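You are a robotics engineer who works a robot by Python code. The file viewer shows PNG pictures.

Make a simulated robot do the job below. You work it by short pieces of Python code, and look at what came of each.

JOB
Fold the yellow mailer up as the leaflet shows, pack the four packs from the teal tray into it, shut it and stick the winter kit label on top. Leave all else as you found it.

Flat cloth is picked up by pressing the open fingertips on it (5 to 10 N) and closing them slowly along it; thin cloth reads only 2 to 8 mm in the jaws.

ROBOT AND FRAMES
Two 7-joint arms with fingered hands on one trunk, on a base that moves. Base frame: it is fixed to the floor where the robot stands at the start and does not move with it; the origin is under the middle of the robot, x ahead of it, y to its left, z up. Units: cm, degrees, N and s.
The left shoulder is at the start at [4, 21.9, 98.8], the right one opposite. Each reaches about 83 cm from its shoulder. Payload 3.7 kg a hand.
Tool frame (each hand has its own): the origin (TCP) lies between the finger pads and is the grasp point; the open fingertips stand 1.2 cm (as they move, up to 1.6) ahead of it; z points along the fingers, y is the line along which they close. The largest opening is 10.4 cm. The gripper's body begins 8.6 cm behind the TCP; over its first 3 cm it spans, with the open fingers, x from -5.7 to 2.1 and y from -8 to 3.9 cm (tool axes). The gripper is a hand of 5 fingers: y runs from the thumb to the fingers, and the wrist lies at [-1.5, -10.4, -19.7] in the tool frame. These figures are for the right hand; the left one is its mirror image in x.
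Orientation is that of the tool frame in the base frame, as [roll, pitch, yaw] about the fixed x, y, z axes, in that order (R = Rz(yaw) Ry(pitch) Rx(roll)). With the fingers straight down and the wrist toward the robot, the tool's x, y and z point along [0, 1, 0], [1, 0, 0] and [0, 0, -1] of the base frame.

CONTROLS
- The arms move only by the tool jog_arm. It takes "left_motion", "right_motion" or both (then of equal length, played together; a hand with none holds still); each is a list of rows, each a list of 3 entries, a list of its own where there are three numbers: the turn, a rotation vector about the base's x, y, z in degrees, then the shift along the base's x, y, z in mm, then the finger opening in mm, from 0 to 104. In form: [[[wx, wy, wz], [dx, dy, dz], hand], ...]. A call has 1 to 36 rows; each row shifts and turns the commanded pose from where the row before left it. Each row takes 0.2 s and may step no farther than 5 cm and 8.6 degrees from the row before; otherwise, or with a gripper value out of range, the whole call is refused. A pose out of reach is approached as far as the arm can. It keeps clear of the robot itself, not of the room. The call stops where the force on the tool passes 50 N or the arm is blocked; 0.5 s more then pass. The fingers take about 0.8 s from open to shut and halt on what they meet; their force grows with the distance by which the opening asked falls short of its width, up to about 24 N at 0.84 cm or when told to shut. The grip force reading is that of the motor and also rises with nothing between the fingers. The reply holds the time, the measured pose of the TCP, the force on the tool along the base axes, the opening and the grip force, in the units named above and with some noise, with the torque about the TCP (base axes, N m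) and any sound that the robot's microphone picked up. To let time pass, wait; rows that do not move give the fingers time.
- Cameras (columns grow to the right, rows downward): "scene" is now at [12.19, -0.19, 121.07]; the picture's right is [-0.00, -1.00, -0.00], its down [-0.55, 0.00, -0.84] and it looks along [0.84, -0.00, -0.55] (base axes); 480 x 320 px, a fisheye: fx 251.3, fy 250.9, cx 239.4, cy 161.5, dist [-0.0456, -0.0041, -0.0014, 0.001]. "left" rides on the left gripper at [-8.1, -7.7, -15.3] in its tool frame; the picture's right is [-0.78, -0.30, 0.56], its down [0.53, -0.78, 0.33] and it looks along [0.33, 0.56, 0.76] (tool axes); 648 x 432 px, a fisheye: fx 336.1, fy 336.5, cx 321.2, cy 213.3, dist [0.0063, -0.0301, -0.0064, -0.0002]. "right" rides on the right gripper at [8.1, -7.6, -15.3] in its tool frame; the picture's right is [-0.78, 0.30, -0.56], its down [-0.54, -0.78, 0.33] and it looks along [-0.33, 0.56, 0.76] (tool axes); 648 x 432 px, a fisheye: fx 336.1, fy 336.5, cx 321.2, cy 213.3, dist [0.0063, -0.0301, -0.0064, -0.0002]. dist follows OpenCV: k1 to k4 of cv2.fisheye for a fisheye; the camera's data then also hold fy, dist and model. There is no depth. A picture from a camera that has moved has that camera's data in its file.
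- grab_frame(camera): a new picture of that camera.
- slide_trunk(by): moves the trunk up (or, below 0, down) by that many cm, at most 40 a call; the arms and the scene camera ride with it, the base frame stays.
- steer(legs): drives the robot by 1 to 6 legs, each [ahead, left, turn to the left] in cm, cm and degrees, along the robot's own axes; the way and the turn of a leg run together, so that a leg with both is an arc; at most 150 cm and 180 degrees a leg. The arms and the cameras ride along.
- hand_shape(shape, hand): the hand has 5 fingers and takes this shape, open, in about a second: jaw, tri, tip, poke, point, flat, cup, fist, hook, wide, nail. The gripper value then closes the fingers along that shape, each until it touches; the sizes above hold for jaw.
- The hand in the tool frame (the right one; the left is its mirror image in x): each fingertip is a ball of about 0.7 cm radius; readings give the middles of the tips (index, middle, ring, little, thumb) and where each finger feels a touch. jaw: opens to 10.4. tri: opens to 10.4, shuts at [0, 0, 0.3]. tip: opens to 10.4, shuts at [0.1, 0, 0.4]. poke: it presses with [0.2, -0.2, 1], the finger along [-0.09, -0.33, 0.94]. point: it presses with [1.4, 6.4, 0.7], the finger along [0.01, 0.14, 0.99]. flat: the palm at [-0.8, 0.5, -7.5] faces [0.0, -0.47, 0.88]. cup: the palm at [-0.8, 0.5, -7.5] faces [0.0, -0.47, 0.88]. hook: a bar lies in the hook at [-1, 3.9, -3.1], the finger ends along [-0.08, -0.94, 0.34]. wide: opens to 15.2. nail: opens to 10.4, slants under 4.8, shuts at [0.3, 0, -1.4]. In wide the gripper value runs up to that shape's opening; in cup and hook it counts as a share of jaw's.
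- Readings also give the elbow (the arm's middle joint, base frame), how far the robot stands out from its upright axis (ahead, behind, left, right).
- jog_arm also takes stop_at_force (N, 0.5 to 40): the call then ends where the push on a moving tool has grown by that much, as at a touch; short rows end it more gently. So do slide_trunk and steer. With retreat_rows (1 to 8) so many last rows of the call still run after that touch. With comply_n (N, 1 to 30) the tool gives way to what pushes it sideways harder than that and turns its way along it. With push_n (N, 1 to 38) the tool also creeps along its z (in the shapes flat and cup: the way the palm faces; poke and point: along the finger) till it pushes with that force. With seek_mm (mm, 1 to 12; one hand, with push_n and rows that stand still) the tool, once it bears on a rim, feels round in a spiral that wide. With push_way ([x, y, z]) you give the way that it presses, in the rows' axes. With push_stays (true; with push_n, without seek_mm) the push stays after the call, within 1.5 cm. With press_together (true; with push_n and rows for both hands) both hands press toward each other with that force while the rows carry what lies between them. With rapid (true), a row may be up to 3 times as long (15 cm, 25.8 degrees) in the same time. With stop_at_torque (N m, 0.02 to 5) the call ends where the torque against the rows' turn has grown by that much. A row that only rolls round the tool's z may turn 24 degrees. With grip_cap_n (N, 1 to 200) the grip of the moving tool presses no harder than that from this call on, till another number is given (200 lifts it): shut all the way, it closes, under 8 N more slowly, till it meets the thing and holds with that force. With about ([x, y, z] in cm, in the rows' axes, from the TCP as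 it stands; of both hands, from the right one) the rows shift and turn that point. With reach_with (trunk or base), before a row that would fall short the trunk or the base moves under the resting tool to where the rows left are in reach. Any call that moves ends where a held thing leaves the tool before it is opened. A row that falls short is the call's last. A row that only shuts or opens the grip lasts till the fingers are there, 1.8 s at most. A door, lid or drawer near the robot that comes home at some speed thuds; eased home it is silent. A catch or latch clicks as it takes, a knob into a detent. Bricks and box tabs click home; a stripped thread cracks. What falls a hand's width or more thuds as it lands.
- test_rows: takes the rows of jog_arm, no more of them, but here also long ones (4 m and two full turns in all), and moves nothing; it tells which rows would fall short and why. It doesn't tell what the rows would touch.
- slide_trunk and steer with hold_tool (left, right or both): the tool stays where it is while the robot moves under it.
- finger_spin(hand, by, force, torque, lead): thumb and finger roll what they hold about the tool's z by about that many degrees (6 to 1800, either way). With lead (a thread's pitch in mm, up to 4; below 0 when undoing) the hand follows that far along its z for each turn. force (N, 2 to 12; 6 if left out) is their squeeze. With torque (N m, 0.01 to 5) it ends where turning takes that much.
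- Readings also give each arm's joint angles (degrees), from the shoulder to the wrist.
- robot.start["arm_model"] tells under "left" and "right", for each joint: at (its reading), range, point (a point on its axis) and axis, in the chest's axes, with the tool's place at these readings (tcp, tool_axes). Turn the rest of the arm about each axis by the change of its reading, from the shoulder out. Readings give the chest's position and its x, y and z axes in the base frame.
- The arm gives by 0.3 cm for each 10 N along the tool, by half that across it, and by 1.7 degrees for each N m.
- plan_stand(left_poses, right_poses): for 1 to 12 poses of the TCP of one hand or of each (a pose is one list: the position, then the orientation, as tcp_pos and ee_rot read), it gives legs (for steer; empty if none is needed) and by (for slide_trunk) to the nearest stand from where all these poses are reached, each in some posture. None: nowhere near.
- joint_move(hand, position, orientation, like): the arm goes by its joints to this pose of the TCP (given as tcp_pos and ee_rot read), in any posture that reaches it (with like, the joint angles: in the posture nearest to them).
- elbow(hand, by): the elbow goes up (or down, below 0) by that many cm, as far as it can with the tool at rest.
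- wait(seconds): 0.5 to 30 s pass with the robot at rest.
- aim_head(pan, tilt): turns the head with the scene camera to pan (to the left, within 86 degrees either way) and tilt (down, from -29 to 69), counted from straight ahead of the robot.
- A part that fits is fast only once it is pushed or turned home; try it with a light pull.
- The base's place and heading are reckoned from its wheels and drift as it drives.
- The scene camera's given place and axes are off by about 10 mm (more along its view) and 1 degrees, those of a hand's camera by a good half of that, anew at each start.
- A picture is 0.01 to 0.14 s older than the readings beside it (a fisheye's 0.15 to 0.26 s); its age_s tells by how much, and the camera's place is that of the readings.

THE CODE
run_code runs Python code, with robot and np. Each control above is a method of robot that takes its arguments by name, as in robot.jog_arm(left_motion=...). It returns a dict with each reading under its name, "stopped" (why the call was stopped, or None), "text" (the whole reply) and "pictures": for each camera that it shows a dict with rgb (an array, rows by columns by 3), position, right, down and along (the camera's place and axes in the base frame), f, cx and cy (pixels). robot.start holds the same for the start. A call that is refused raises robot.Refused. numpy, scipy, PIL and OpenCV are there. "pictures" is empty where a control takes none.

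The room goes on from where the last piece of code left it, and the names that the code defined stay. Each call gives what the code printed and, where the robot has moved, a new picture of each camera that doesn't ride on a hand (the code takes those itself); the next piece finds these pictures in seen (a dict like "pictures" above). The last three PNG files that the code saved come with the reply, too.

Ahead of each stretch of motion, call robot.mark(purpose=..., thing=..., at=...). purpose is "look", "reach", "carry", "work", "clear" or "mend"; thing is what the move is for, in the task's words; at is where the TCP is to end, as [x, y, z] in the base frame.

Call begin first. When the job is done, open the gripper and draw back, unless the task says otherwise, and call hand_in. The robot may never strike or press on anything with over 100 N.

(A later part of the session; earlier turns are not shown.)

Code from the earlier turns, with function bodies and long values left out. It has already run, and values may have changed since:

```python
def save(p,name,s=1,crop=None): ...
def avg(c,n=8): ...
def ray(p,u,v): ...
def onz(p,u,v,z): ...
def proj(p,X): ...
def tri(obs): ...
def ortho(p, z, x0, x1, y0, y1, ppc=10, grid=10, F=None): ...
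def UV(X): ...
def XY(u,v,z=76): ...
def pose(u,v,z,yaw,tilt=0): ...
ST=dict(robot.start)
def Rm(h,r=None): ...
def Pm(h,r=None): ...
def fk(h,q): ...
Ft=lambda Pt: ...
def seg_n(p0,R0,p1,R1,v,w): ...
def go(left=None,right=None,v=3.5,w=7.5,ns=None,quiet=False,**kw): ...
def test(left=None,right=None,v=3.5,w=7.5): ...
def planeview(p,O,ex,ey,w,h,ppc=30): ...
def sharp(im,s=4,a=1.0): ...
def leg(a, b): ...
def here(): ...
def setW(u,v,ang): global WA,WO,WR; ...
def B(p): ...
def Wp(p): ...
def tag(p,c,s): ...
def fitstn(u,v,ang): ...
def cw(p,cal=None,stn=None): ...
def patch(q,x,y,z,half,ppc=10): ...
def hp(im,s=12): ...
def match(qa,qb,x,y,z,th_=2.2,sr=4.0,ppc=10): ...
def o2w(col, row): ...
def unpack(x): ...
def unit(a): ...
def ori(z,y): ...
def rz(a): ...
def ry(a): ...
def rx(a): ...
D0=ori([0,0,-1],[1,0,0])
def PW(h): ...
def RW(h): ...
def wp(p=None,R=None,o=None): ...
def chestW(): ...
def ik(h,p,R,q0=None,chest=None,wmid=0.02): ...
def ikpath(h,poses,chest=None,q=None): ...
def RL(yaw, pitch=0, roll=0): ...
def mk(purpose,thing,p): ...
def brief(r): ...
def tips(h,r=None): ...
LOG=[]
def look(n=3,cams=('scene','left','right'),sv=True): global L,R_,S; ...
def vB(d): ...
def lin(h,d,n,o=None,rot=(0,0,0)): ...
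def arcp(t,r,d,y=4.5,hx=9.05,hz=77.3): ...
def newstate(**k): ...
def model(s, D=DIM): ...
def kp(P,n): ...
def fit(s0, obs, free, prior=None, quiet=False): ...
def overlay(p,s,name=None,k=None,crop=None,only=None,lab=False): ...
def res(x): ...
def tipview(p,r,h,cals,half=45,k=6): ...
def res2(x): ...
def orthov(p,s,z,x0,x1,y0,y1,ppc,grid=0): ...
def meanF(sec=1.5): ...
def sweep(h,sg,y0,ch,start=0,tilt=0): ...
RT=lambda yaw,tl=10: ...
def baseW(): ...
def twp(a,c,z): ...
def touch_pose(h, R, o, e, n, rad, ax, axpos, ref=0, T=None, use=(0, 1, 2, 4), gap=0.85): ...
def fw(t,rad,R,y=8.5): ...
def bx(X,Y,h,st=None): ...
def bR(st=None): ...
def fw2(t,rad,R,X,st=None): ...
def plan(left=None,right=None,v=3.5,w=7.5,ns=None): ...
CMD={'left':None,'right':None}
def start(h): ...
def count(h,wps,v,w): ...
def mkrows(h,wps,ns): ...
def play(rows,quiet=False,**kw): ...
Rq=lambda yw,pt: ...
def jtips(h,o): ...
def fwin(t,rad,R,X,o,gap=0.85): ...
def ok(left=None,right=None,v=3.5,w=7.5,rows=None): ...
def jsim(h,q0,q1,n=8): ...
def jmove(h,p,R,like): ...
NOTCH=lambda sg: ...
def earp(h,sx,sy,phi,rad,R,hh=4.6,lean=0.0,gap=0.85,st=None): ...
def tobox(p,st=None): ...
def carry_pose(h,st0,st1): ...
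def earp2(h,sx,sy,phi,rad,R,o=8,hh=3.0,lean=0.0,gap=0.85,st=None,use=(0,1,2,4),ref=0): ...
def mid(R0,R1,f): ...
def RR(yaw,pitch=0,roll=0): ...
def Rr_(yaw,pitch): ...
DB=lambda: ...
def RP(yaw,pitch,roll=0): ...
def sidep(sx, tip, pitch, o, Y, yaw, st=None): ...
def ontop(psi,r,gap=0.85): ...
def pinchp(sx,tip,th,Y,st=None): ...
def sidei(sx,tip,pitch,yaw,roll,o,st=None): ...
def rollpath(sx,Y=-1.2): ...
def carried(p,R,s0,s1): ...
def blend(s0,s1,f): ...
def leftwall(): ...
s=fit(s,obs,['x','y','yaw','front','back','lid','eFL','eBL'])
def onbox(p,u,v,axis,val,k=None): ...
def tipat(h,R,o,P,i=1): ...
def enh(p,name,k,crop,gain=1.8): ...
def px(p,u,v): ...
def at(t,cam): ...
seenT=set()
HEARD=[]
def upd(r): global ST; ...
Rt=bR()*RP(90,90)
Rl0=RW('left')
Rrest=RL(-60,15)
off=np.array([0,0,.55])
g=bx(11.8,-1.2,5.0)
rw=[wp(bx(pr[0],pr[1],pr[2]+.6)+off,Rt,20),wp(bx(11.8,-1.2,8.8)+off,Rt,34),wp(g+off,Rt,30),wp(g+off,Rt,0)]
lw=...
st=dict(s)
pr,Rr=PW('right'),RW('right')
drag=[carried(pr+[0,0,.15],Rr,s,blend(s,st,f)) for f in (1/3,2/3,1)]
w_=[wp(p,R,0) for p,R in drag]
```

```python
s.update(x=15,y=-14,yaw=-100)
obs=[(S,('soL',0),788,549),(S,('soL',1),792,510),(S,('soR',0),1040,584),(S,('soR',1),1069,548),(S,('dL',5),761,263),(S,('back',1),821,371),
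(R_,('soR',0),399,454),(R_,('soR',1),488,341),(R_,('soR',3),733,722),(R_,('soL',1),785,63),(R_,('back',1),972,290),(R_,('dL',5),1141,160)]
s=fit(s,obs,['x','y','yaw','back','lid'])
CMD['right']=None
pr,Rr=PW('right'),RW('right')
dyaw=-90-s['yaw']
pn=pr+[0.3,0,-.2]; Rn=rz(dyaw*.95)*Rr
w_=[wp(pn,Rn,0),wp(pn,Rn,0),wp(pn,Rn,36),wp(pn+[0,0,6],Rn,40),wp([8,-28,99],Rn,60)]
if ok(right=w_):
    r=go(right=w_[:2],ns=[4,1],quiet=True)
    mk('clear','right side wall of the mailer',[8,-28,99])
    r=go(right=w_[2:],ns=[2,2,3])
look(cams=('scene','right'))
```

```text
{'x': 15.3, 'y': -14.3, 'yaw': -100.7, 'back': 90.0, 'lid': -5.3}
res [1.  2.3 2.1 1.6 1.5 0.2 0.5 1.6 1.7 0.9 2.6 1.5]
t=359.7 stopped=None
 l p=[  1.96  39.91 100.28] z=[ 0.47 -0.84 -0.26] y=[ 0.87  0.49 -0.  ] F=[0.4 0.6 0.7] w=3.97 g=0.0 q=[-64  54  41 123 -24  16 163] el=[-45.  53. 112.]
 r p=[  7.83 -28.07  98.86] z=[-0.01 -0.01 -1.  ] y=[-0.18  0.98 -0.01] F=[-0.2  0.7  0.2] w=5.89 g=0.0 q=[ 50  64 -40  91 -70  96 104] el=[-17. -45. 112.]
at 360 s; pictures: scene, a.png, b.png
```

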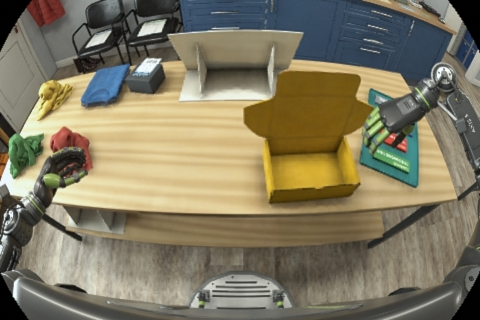

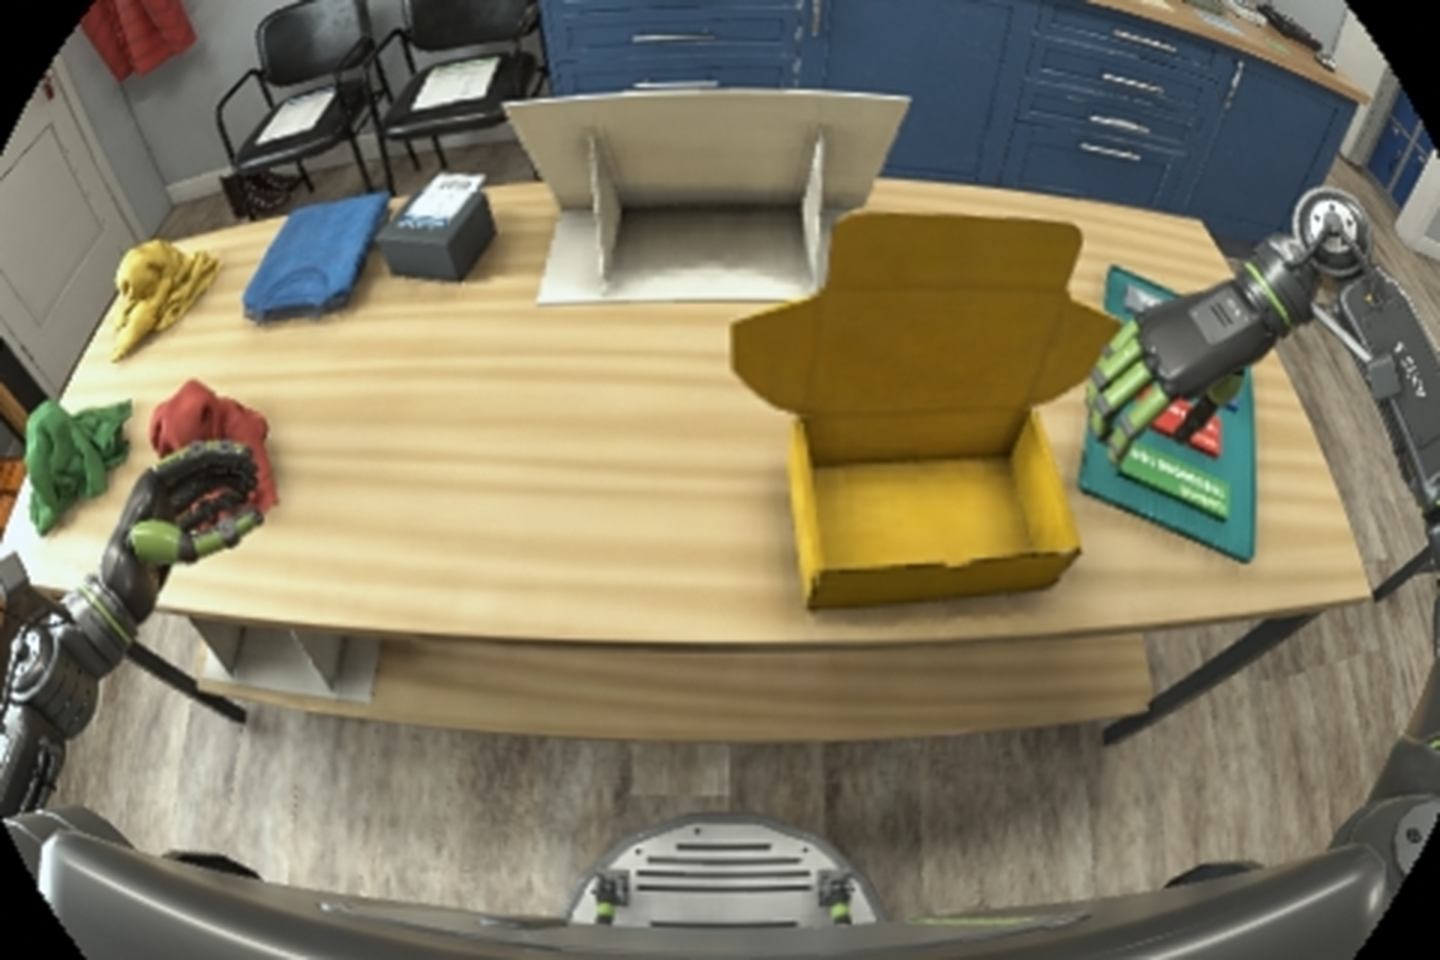

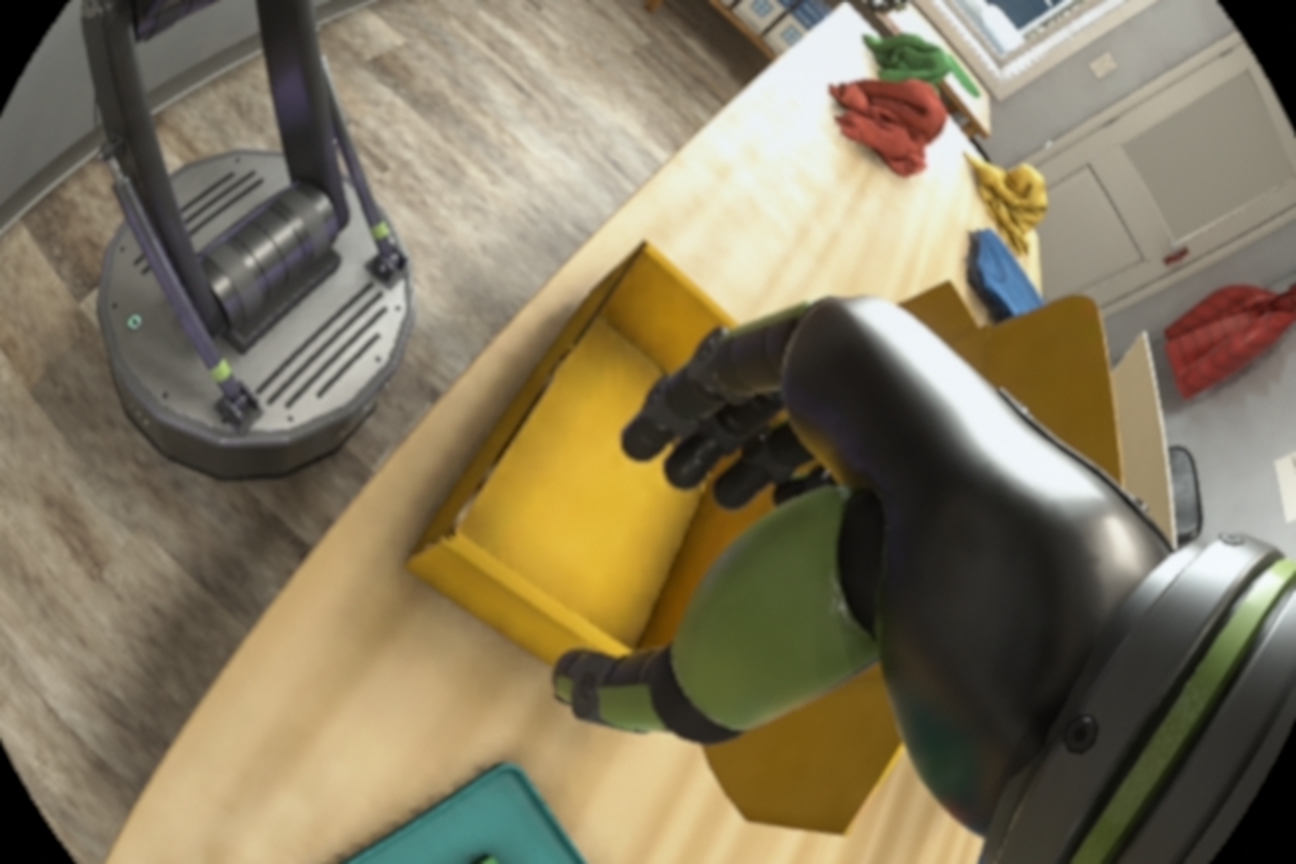

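```python
mk('reach','blue pack in the teal tray',[33,-52.5,79])
r=upd(robot.steer(legs=[[5.5,-21,0]])); CMD['left']=CMD['right']=None; brief(r); print(baseW())
look(cams=('scene','right'))
Rg=rz(-24)*D0
q1,e,_=ik('right',[29,-50,99],Rg,[50,30,-60,80,0,-80,80]); print(q1.round(0),e)
jsim('right',ST['right_joint angles'],q1)
```

```text
t=361.9 stopped=None
 l p=[  7.54  19.24 100.23] z=[ 0.48 -0.84 -0.26] y=[ 0.87  0.49 -0.  ] F=[-0.6  0.3  0.7] w=3.97 g=0.0 q=[-64  54  41 123 -24  16 163] el=[-40.  32. 112.]
 r p=[ 13.48 -48.86  98.64] z=[-0.01 -0.01 -1.  ] y=[-0.18  0.98 -0.01] F=[0.1 0.4 0.5] w=5.89 g=0.1 q=[ 50  64 -40  91 -70  96 104] el=[-11. -66. 112.]
(np.float64(-27.77538460599861), np.float64(-15.900681150883528), 0.6000000000000227)
[ 68.  57. -64.  97.  47. -80.  62.] 0.0006218450941606895
[ 14. -49.  99.] wrist [ 17. -59. 119.] el [-11. -66. 113.]
[ 19. -41. 103.] wrist [ 17. -57. 119.] el [-10. -65. 113.]
[ 25. -36. 110.] wrist [ 18. -56. 119.] el [ -9. -65. 113.]
[ 31. -36. 116.] wrist [ 18. -54. 119.] el [ -9. -65. 113.]
[ 36. -39. 119.] wrist [ 18. -53. 119.] el [ -8. -64. 113.]
[ 39. -43. 118.] wrist [ 19. -51. 119.] el [ -7. -64. 114.]
[ 40. -47. 112.] wrist [ 19. -50. 119.] el [ -7. -64. 114.]
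[ 36. -49. 105.] wrist [ 19. -49. 119.] el [ -6. -63. 114.]
[ 29. -50.  99.] wrist [ 19. -47. 119.] el [ -5. -63. 115.]
at 362 s; pictures: scene, a.png, b.png
```

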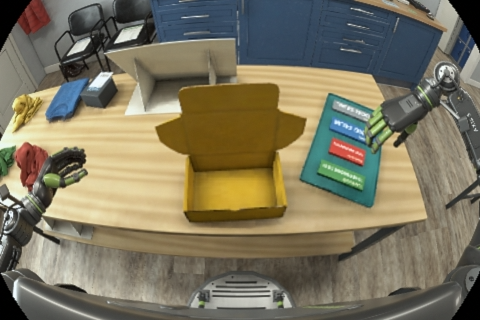

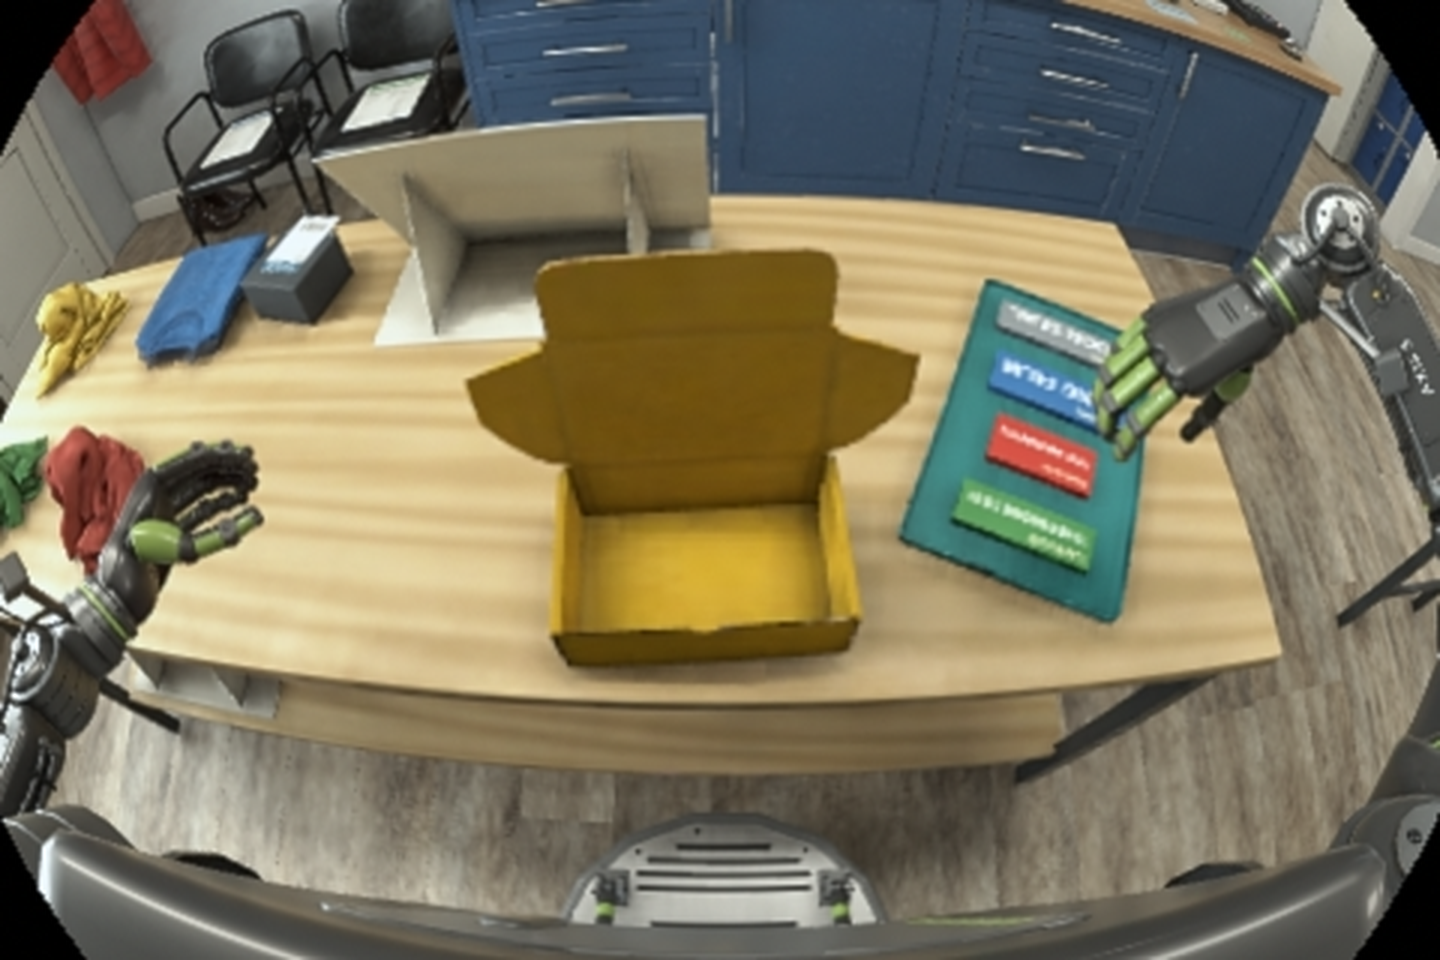

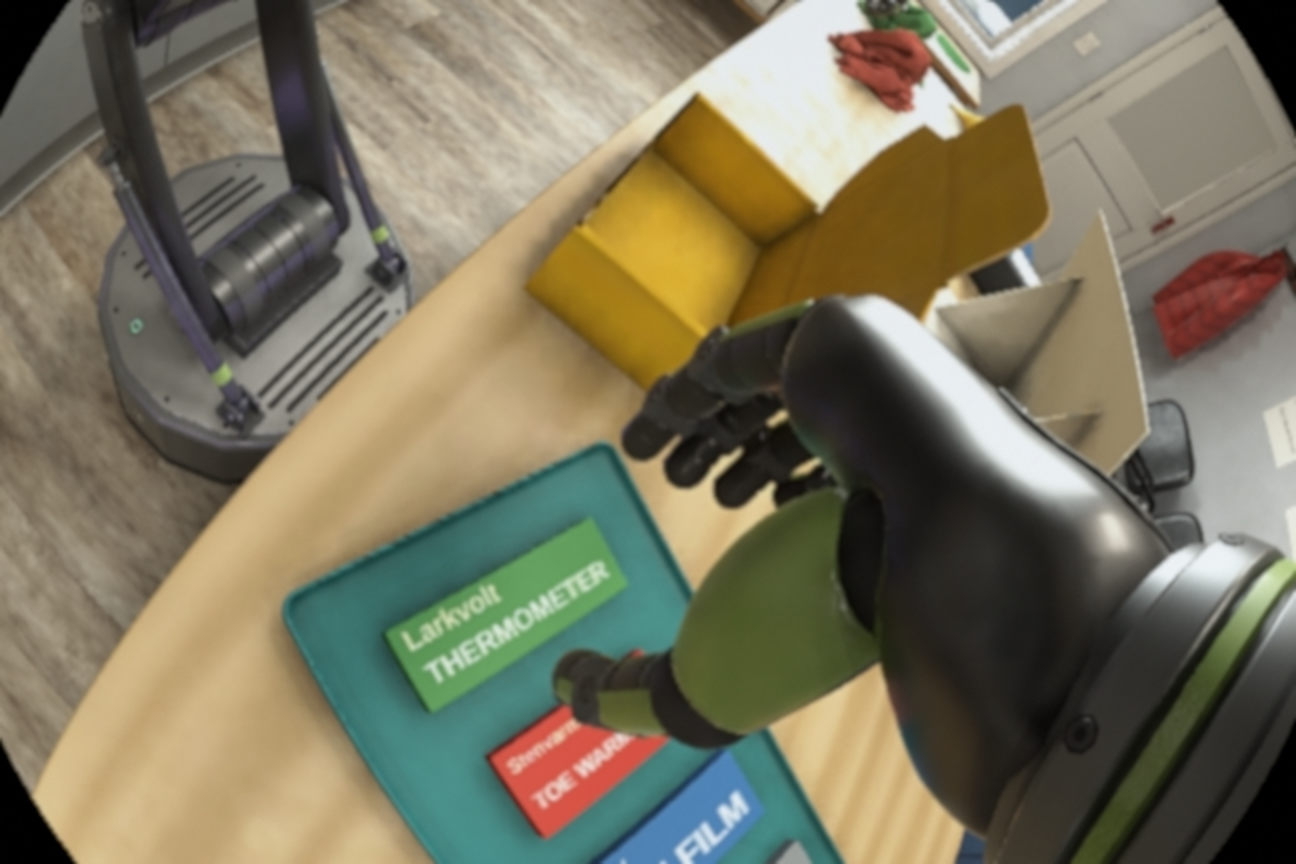

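```python
Rside=R_; Sside=S
pt=[30,-52,100]
q1,e,_=ik('right',pt,Rg,[50,40,-55,90,30,-80,70]); print(q1.round(0),e)
jmove('right',pt,Rg,q1)
r=upd(robot.slide_trunk(by=-11)); CMD['left']=CMD['right']=None; brief(r)
look(n=5,cams=('scene','right'))
```

```text
[ 71.  58. -66.  93.  49. -78.  58.] 0.0010925623338899416
t=366.3 stopped=None
 l p=[  7.53  19.4  100.15] z=[ 0.48 -0.84 -0.26] y=[ 0.87  0.49 -0.  ] F=[-0.1  0.3 -0.1] w=3.97 g=0.1 q=[-65  54  42 123 -24  16 163] el=[-40.  32. 112.]
 r p=[ 29.98 -52.12 100.05] z=[-0. -0. -1.] y=[ 0.91 -0.41 -0.  ] F=[-0.2  0.7  0. ] w=5.89 g=0.1 q=[ 71  58 -65  93  50 -79  58] el=[ -6. -63. 116.]
t=368.2 stopped=None
 l p=[ 7.41 19.32 89.19] z=[ 0.48 -0.84 -0.26] y=[ 0.87  0.49 -0.  ] F=[ 0.  -0.9 -0.2] w=3.97 g=0.1 q=[-64  54  41 123 -24  16 163] el=[-39.  33. 101.]
 r p=[ 30.07 -52.09  89.14] z=[ 0. -0. -1.] y=[ 0.91 -0.41  0.  ] F=[ 0.3  0.1 -0.3] w=5.89 g=0.0 q=[ 71  58 -64  93  49 -79  58] el=[ -6. -63. 104.]
at 368 s; pictures: scene, a.png, b.png
```

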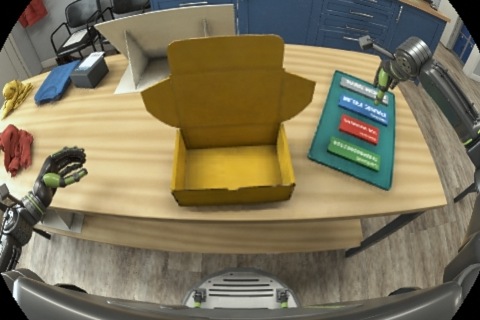

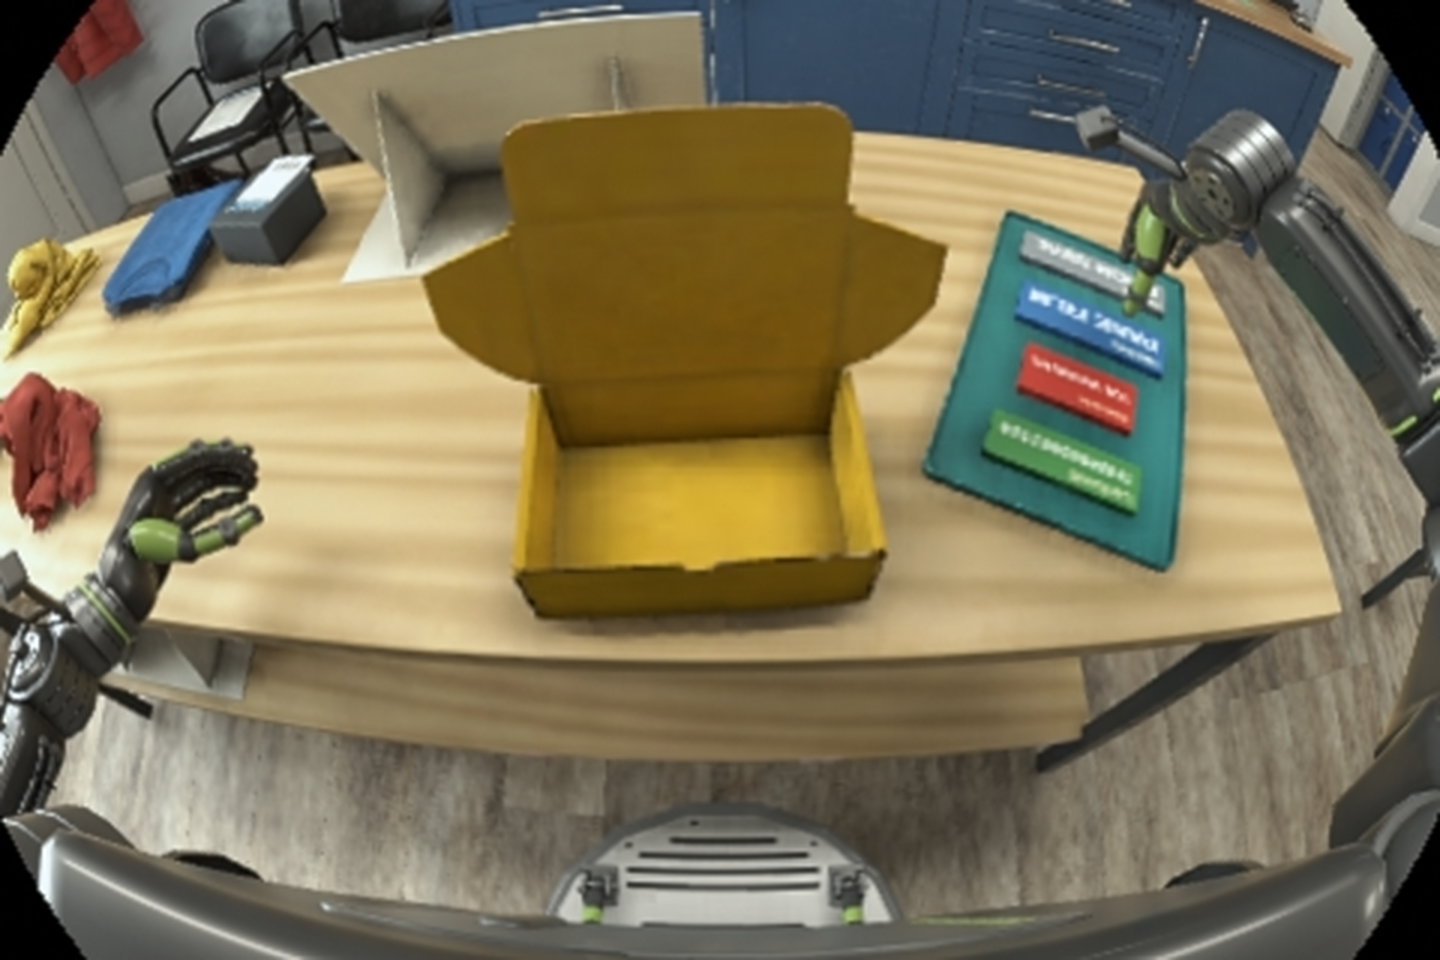

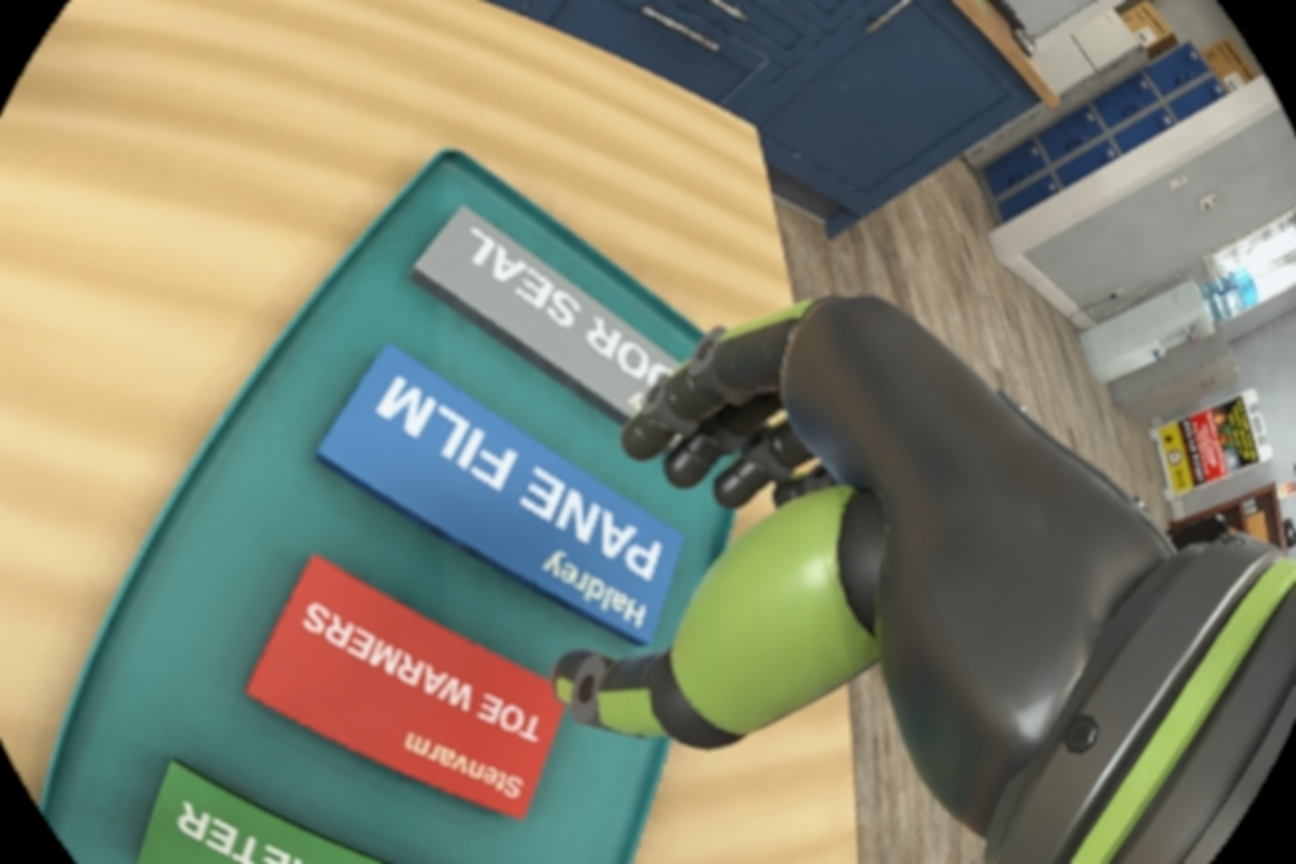

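```python
for n,o in dict(red_nr=[px(R_,524,819),px(Rside,488,757),px(S,1133,428)],red_nl=[px(R_,247,691),px(Rside,641,651),px(S,1017,386)],green_fl=[px(R_,173,759),px(Rside,629,585),px(S,996,409)],
  green_nr=[px(Rside,386,632),px(S,1137,510)],green_nl=[px(Rside,589,517),px(S,981,447)],blue_nl=[px(R_,319,450),px(Rside,727,750),px(S,1015,311)],blue_fl=[px(R_,389,344),px(Rside,765,808),px(S,1024,280)],grey_nl=[px(R_,412,265),px(S,1019,253)]).items(): print(n,*tri(o))
save(ortho(cw(R_),78.7,10,55,-70,-32,ppc=24,grid=5),'a.png',1)
save(R_,'b.png',8,(140,90,290,250))
s.update(x=12,y=-14,yaw=-86)
obs=[(S,('soL',0),535,618),(S,('soL',1),514,574),(S,('soR',0),871,598),(S,('soR',1),889,553),(S,('dL',5),422,277),(S,('dR',5),948,247),(S,('back',1),530,384),(S,('back',2),849,370),
(Rside,('soR',0),526,288),(Rside,('soR',1),578,226),(Rside,('soL',1),698,93),(Rside,('back',1),815,210),(Rside,('dL',5),925,125)]
s=fit(s,obs,['x','y','yaw','back','lid']); overlay(S,s,'c.png')
```

```text
red_nr [ 20.53 -53.39  78.9 ] [array([ 1.5, -1.3]), array([ 1.3, -1.1]), array([0.2, 0.6])]
red_nl [ 25.65 -42.5   78.32] [array([ 0.7, -2.9]), array([-1., -2.]), array([ 0.4, -0.1])]
green_fl [ 22.68 -39.53  78.58] [array([ 1. , -1.5]), array([-0.7, -1.4]), array([ 0.1, -0.2])]
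green_nr [ 12.12 -51.13  78.61] [array([-0.2, -0. ]), array([-0. , -0.1])]
green_nl [ 18.51 -37.38  78.22] [array([1.3, 0.2]), array([0.2, 0.6])]
blue_nl [ 35.25 -44.77  78.43] [array([ 0.5, -2.5]), array([ 0.5, -1. ]), array([0.4, 0.7])]
blue_fl [ 40.41 -47.15  78.51] [array([-0.5, -1.1]), array([-0.5, -0.2]), array([ 0.2, -0. ])]
grey_nl [ 44.59 -47.68  78.75] [array([-0.5, -0.7]), array([0.2, 0.2])]
{'x': 12.4, 'y': -13.6, 'yaw': -86.1, 'back': 88.3, 'lid': -2.8}
res [3.2 1.7 1.6 1.5 1.  0.6 3.2 1.  0.9 0.4 0.8 2.3 1.4]
at 368 s; pictures: a.png, b.png, c.png
```

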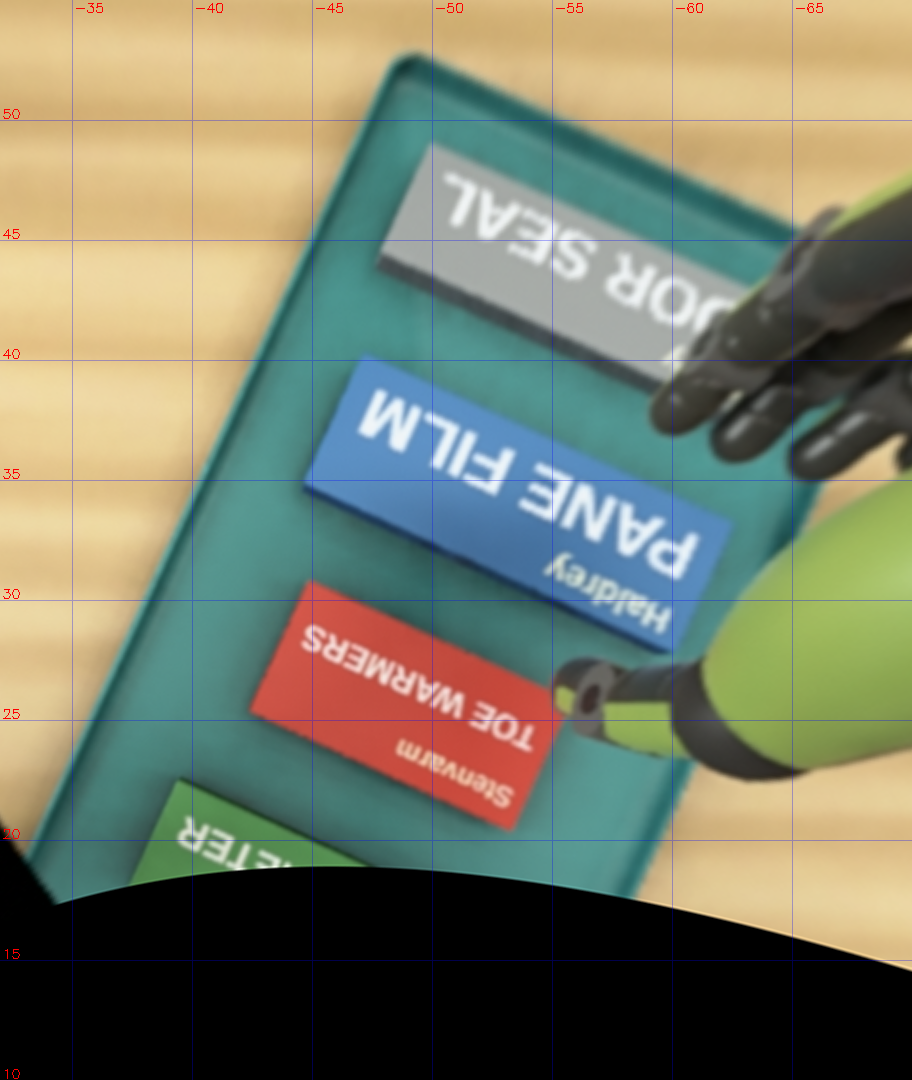

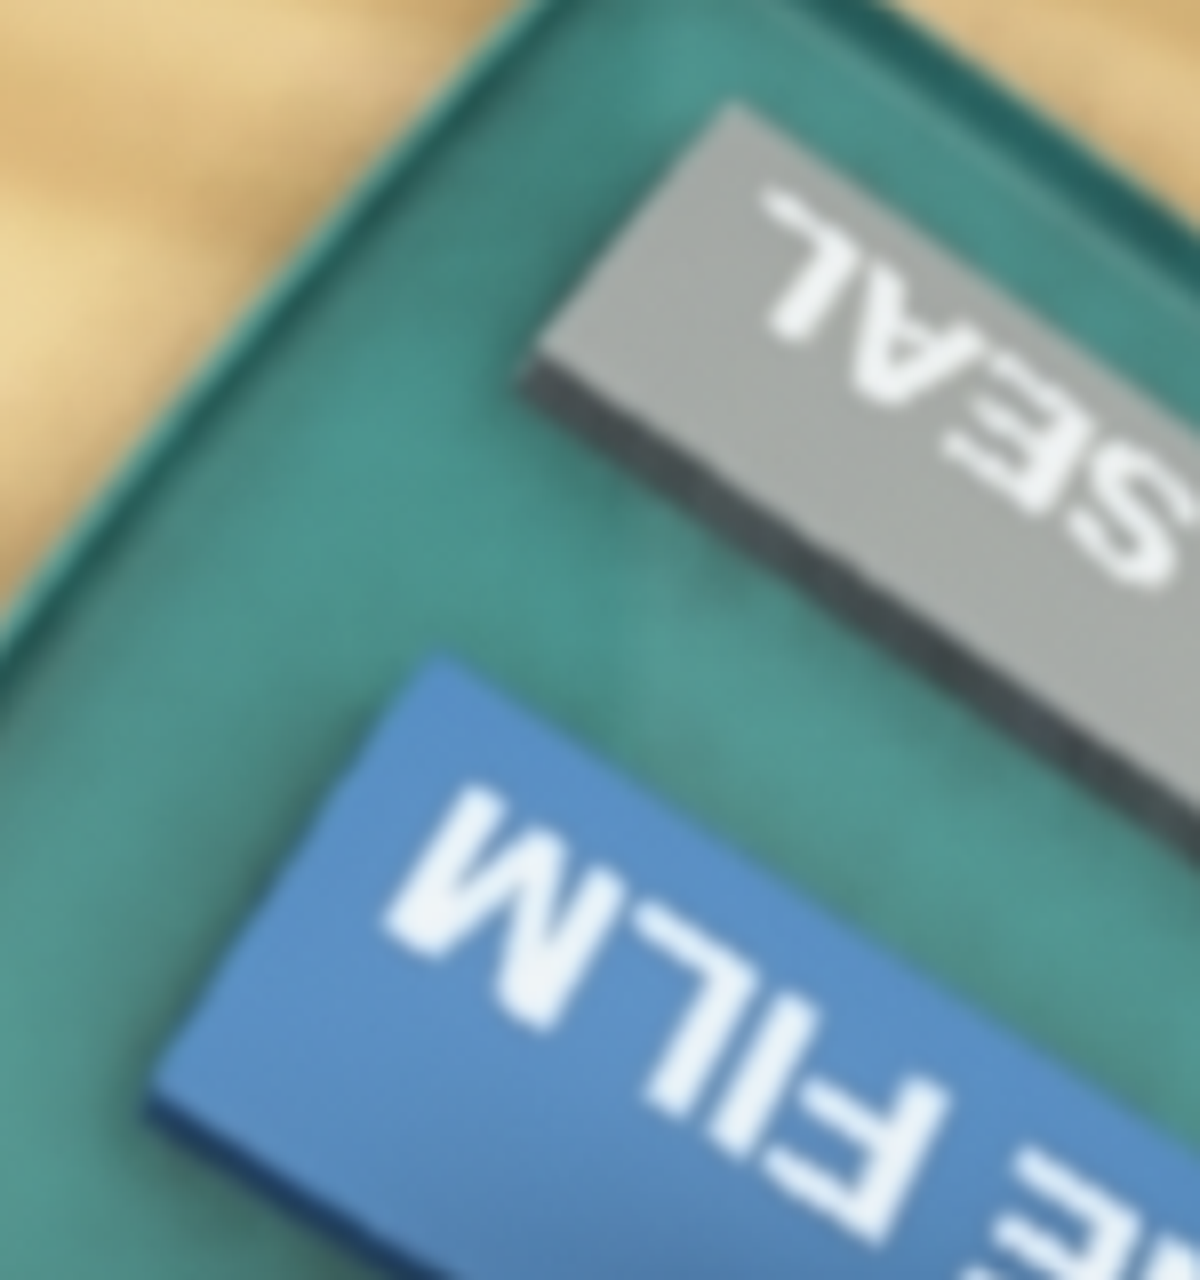

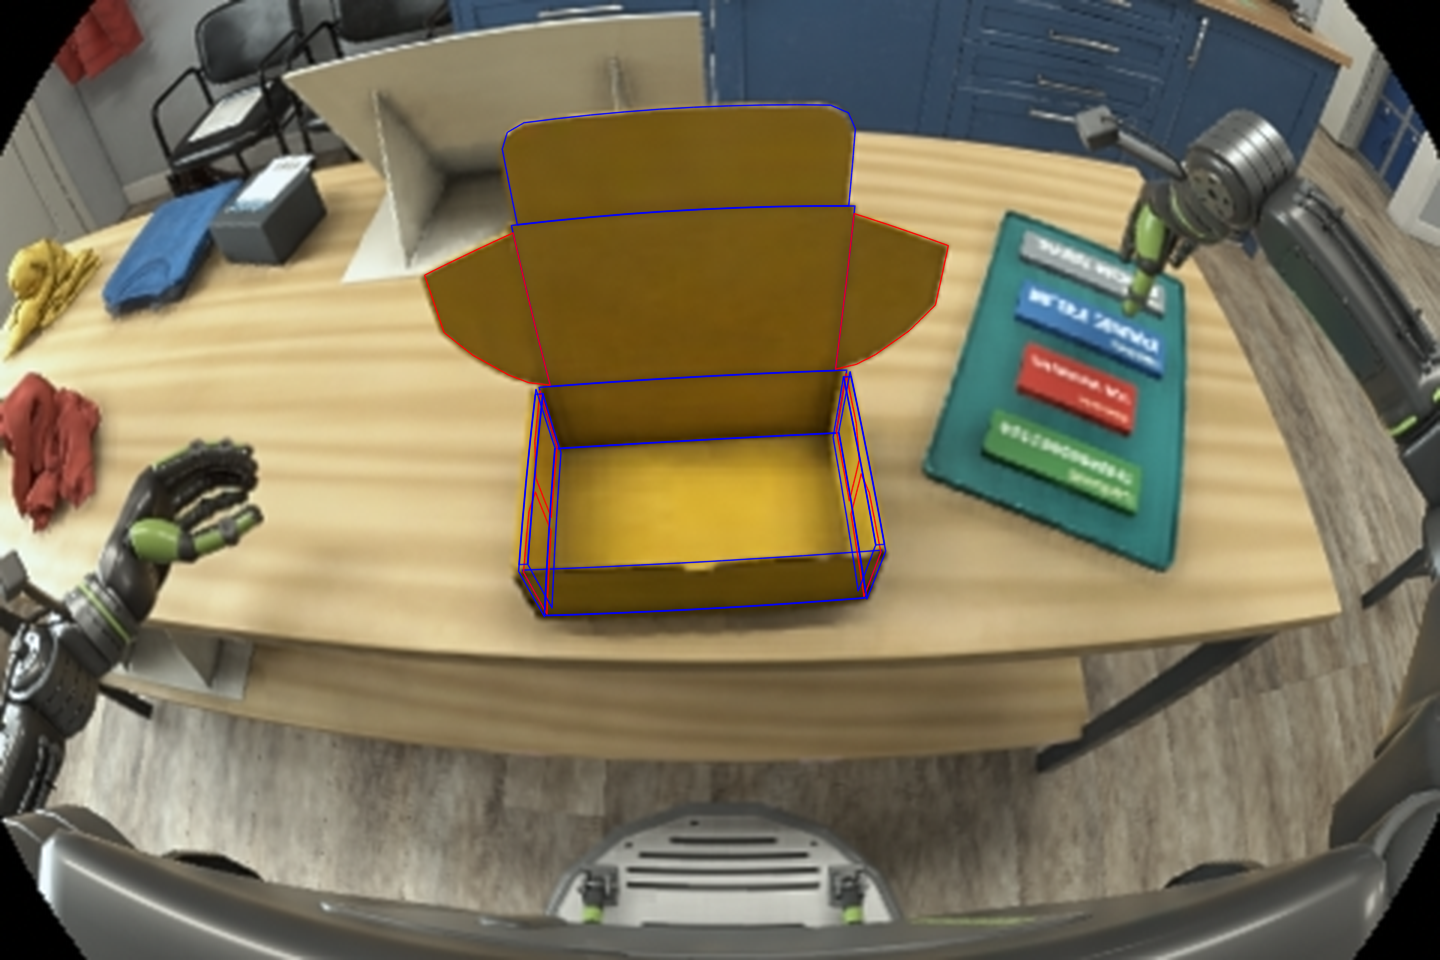

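```python
def oz(p,u,v,z):
    q,a,b=px(p,u,v); return np.array(onz(q,a,b,z))
def packfrom(fl,nl,nr=None,fr=None,Ln=None):
    wv=fl-nl; w=np.linalg.norm(wv)
    if nr is not None: lv=nr-nl
    else: lv=Ln*np.array([wv[1],-wv[0],0])/w
    yaw=np.degrees(np.arctan2(lv[1],lv[0]))+90
    return dict(c=nl+lv/2+wv/2,w=w,l=np.linalg.norm(lv),yaw=yaw)
z0=78.5
PK=dict(blue=packfrom(oz(R_,389,344,z0),oz(R_,319,450,z0),oz(R_,649,640,z0)),red=packfrom(oz(R_,316,553,z0),oz(R_,247,691,z0),oz(R_,524,819,z0)),
 grey=packfrom(oz(R_,464,205,z0),oz(R_,412,265,z0),oz(R_,412,265,z0)+17.3*unit(oz(R_,625,412,z0)-oz(R_,412,265,z0))),green=packfrom(oz(Rside,629,585,z0),oz(Rside,589,517,z0),oz(Rside,386,632,z0)))
for k,v in PK.items(): print(k,v['c'].round(2),round(v['w'],2),round(v['l'],1),round(v['yaw'],1))
def gpose(k):
    v=PK[k]; R=RP(v['yaw'],88.5); p=v['c'].copy()+R.apply([0.4,0,0]); return p,R,round(v['w']*10+14)
p,R,o=gpose('blue')
w_=[wp([p[0]-.5,p[1]+.3,83],R,o),wp([p[0],p[1],79.6],R,o)]
if ok(right=w_):
    mk('reach','blue pack in the teal tray',[p[0],p[1],78.6])
    go(right=w_,ns=[3,2],quiet=True)
    look(2,cams=('right',),sv=False); save(R_,'a.png',2)
    r=play({'right':lin('right',[0,0,-1.6],5,o)},stop_at_force=3.5)
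    print(tips('right').round(2))
    look(2,cams=('right',),sv=False); save(R_,'b.png',2)
```

```text
blue [ 34.17 -53.7   78.5 ] 5.85 17.0 -24.3
red [ 25.62 -49.2   78.5 ] 6.02 12.1 -24.9
grey [ 43.41 -56.82  78.5 ] 5.07 17.3 -24.3
green [ 17.52 -45.34  78.5 ] 5.03 14.8 -24.4
t=371.1 stopped=stopped in row 5 (right hand): the force on the tool changed by as much as was asked; the commanded pose now lies on the row's line, as far along as the tool got
 l p=[ 7.43 19.39 89.28] z=[ 0.48 -0.84 -0.26] y=[ 0.87  0.49 -0.  ] F=[ 0.1  0.2 -0.1] w=3.97 g=0.1 q=[-64  54  41 123 -24  16 163] el=[-39.  33. 101.]
 r p=[ 34.2  -53.21  78.7 ] z=[ 0.02 -0.01 -1.  ] y=[ 0.91 -0.41  0.03] F=[ 0.7 -0.7  0.8] w=7.32 g=0.0 q=[ 62  50 -66  77  41 -63  57] el=[ -4. -60. 100.]
 ! right_touch: [-, -, -, -, [0.44, -5.03, 1.15]]
 ! stopped in row 5 (right hand): the force on the tool changed by as much as was asked; the commanded pose now lies on the row's line, as far along as the tool got
[[ 38.46 -54.42  78.42]
 [ 37.84 -55.93  78.48]
 [ 37.21 -57.48  78.86]
 [ 36.65 -58.93  80.15]
 [ 30.18 -51.4   78.33]]
at 371 s; pictures: scene, a.png, b.png
```

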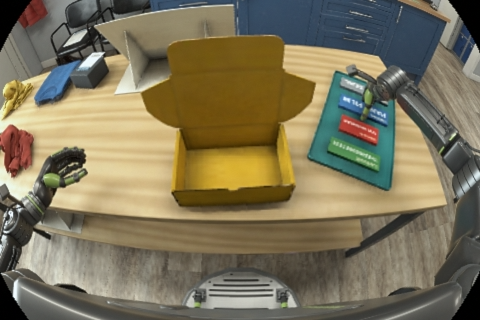

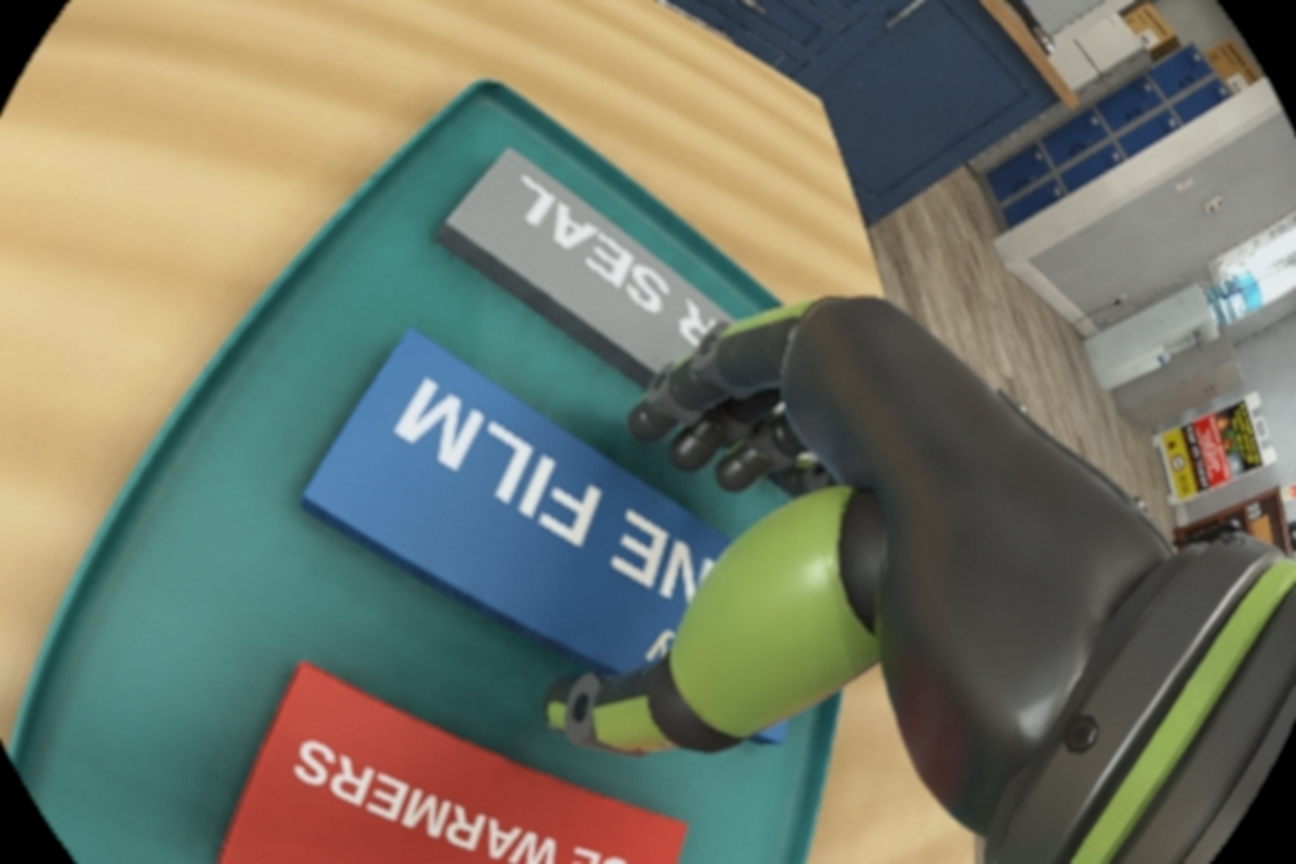

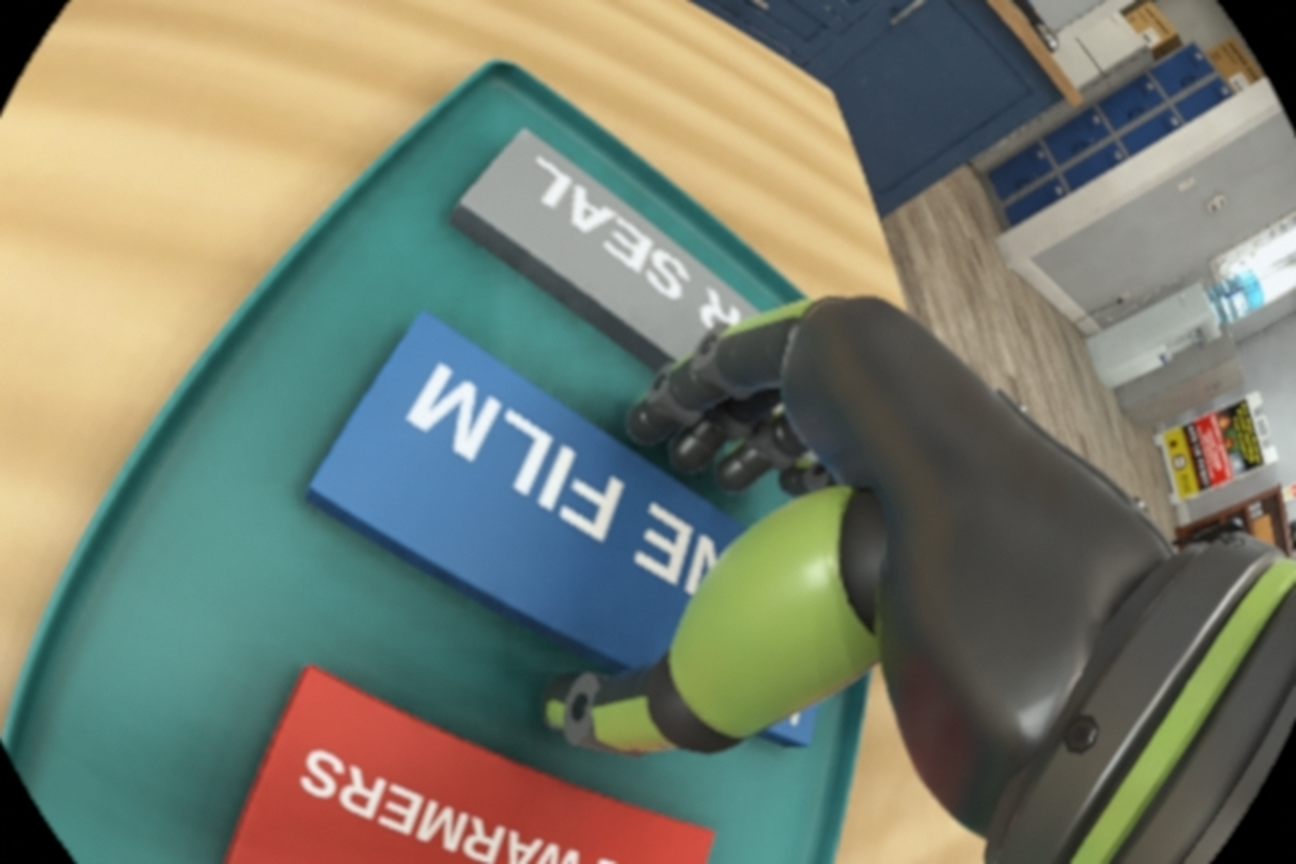

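```python
CMD['right']=None
ZG=PW('right')[2]
r=play({'right':lin('right',[0,0,-.05],1,45)+lin('right',[0,0,0],2,40)},grip_cap_n=14)
print(tips('right').round(2))
if 5.2<r['right_gripper_width']<6.4:
    mk('carry','blue pack into the mailer',bx(0,.5,1.3))
    r=play({'right':lin('right',[-.6,.3,4.5],3,40)})
look(2,cams=('right',),sv=False); save(R_,'b.png',2)
```

```text
t=372.5 stopped=None
 l p=[ 7.38 19.4  89.28] z=[ 0.48 -0.84 -0.26] y=[ 0.87  0.49 -0.  ] F=[-0.5  0.7  0.5] w=3.97 g=0.1 q=[-64  54  41 123 -24  16 163] el=[-39.  33. 101.]
 r p=[ 34.11 -53.23  78.75] z=[ 0.02 -0.01 -1.  ] y=[ 0.91 -0.41  0.02] F=[0.2 0.6 2.2] w=5.32 g=13.9 q=[ 62  50 -66  77  41 -63  57] el=[ -4. -60. 100.]
 ! left_mean force: [-0.17, 0.32, -0.17]
 ! right_mean force: [0.73, 0.02, 2.07]
 ! right_touch: [[0.61, 2.84, 0.4], [-1.08, 2.89, 0.41], [-2.66, 2.8, 0.04], -, [0.08, -3.19, 0.45]]
[[ 37.54 -53.98  78.39]
 [ 36.8  -55.6   78.49]
 [ 36.08 -57.18  78.79]
 [ 35.14 -58.21  79.99]
 [ 30.88 -51.6   78.27]]
t=373.5 stopped=None
 l p=[ 7.4  19.38 89.28] z=[ 0.48 -0.84 -0.26] y=[ 0.87  0.49 -0.  ] F=[ 0.1 -1.1  0. ] w=3.97 g=0.1 q=[-64  54  41 123 -24  16 163] el=[-39.  33. 101.]
 r p=[ 33.71 -52.88  82.89] z=[ 0.03 -0.01 -1.  ] y=[ 0.91 -0.41  0.03] F=[-0.  -0.4 -1. ] w=5.31 g=14.1 q=[ 65  52 -64  82  43 -69  56] el=[ -4. -61. 102.]
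 ! right_touch: [[0.57, 2.95, 0.49], [-1.13, 2.93, 0.45], [-2.72, 2.82, 0.18], -, [-0.05, -3.13, 0.29]]
at 374 s; pictures: scene, b.png
```

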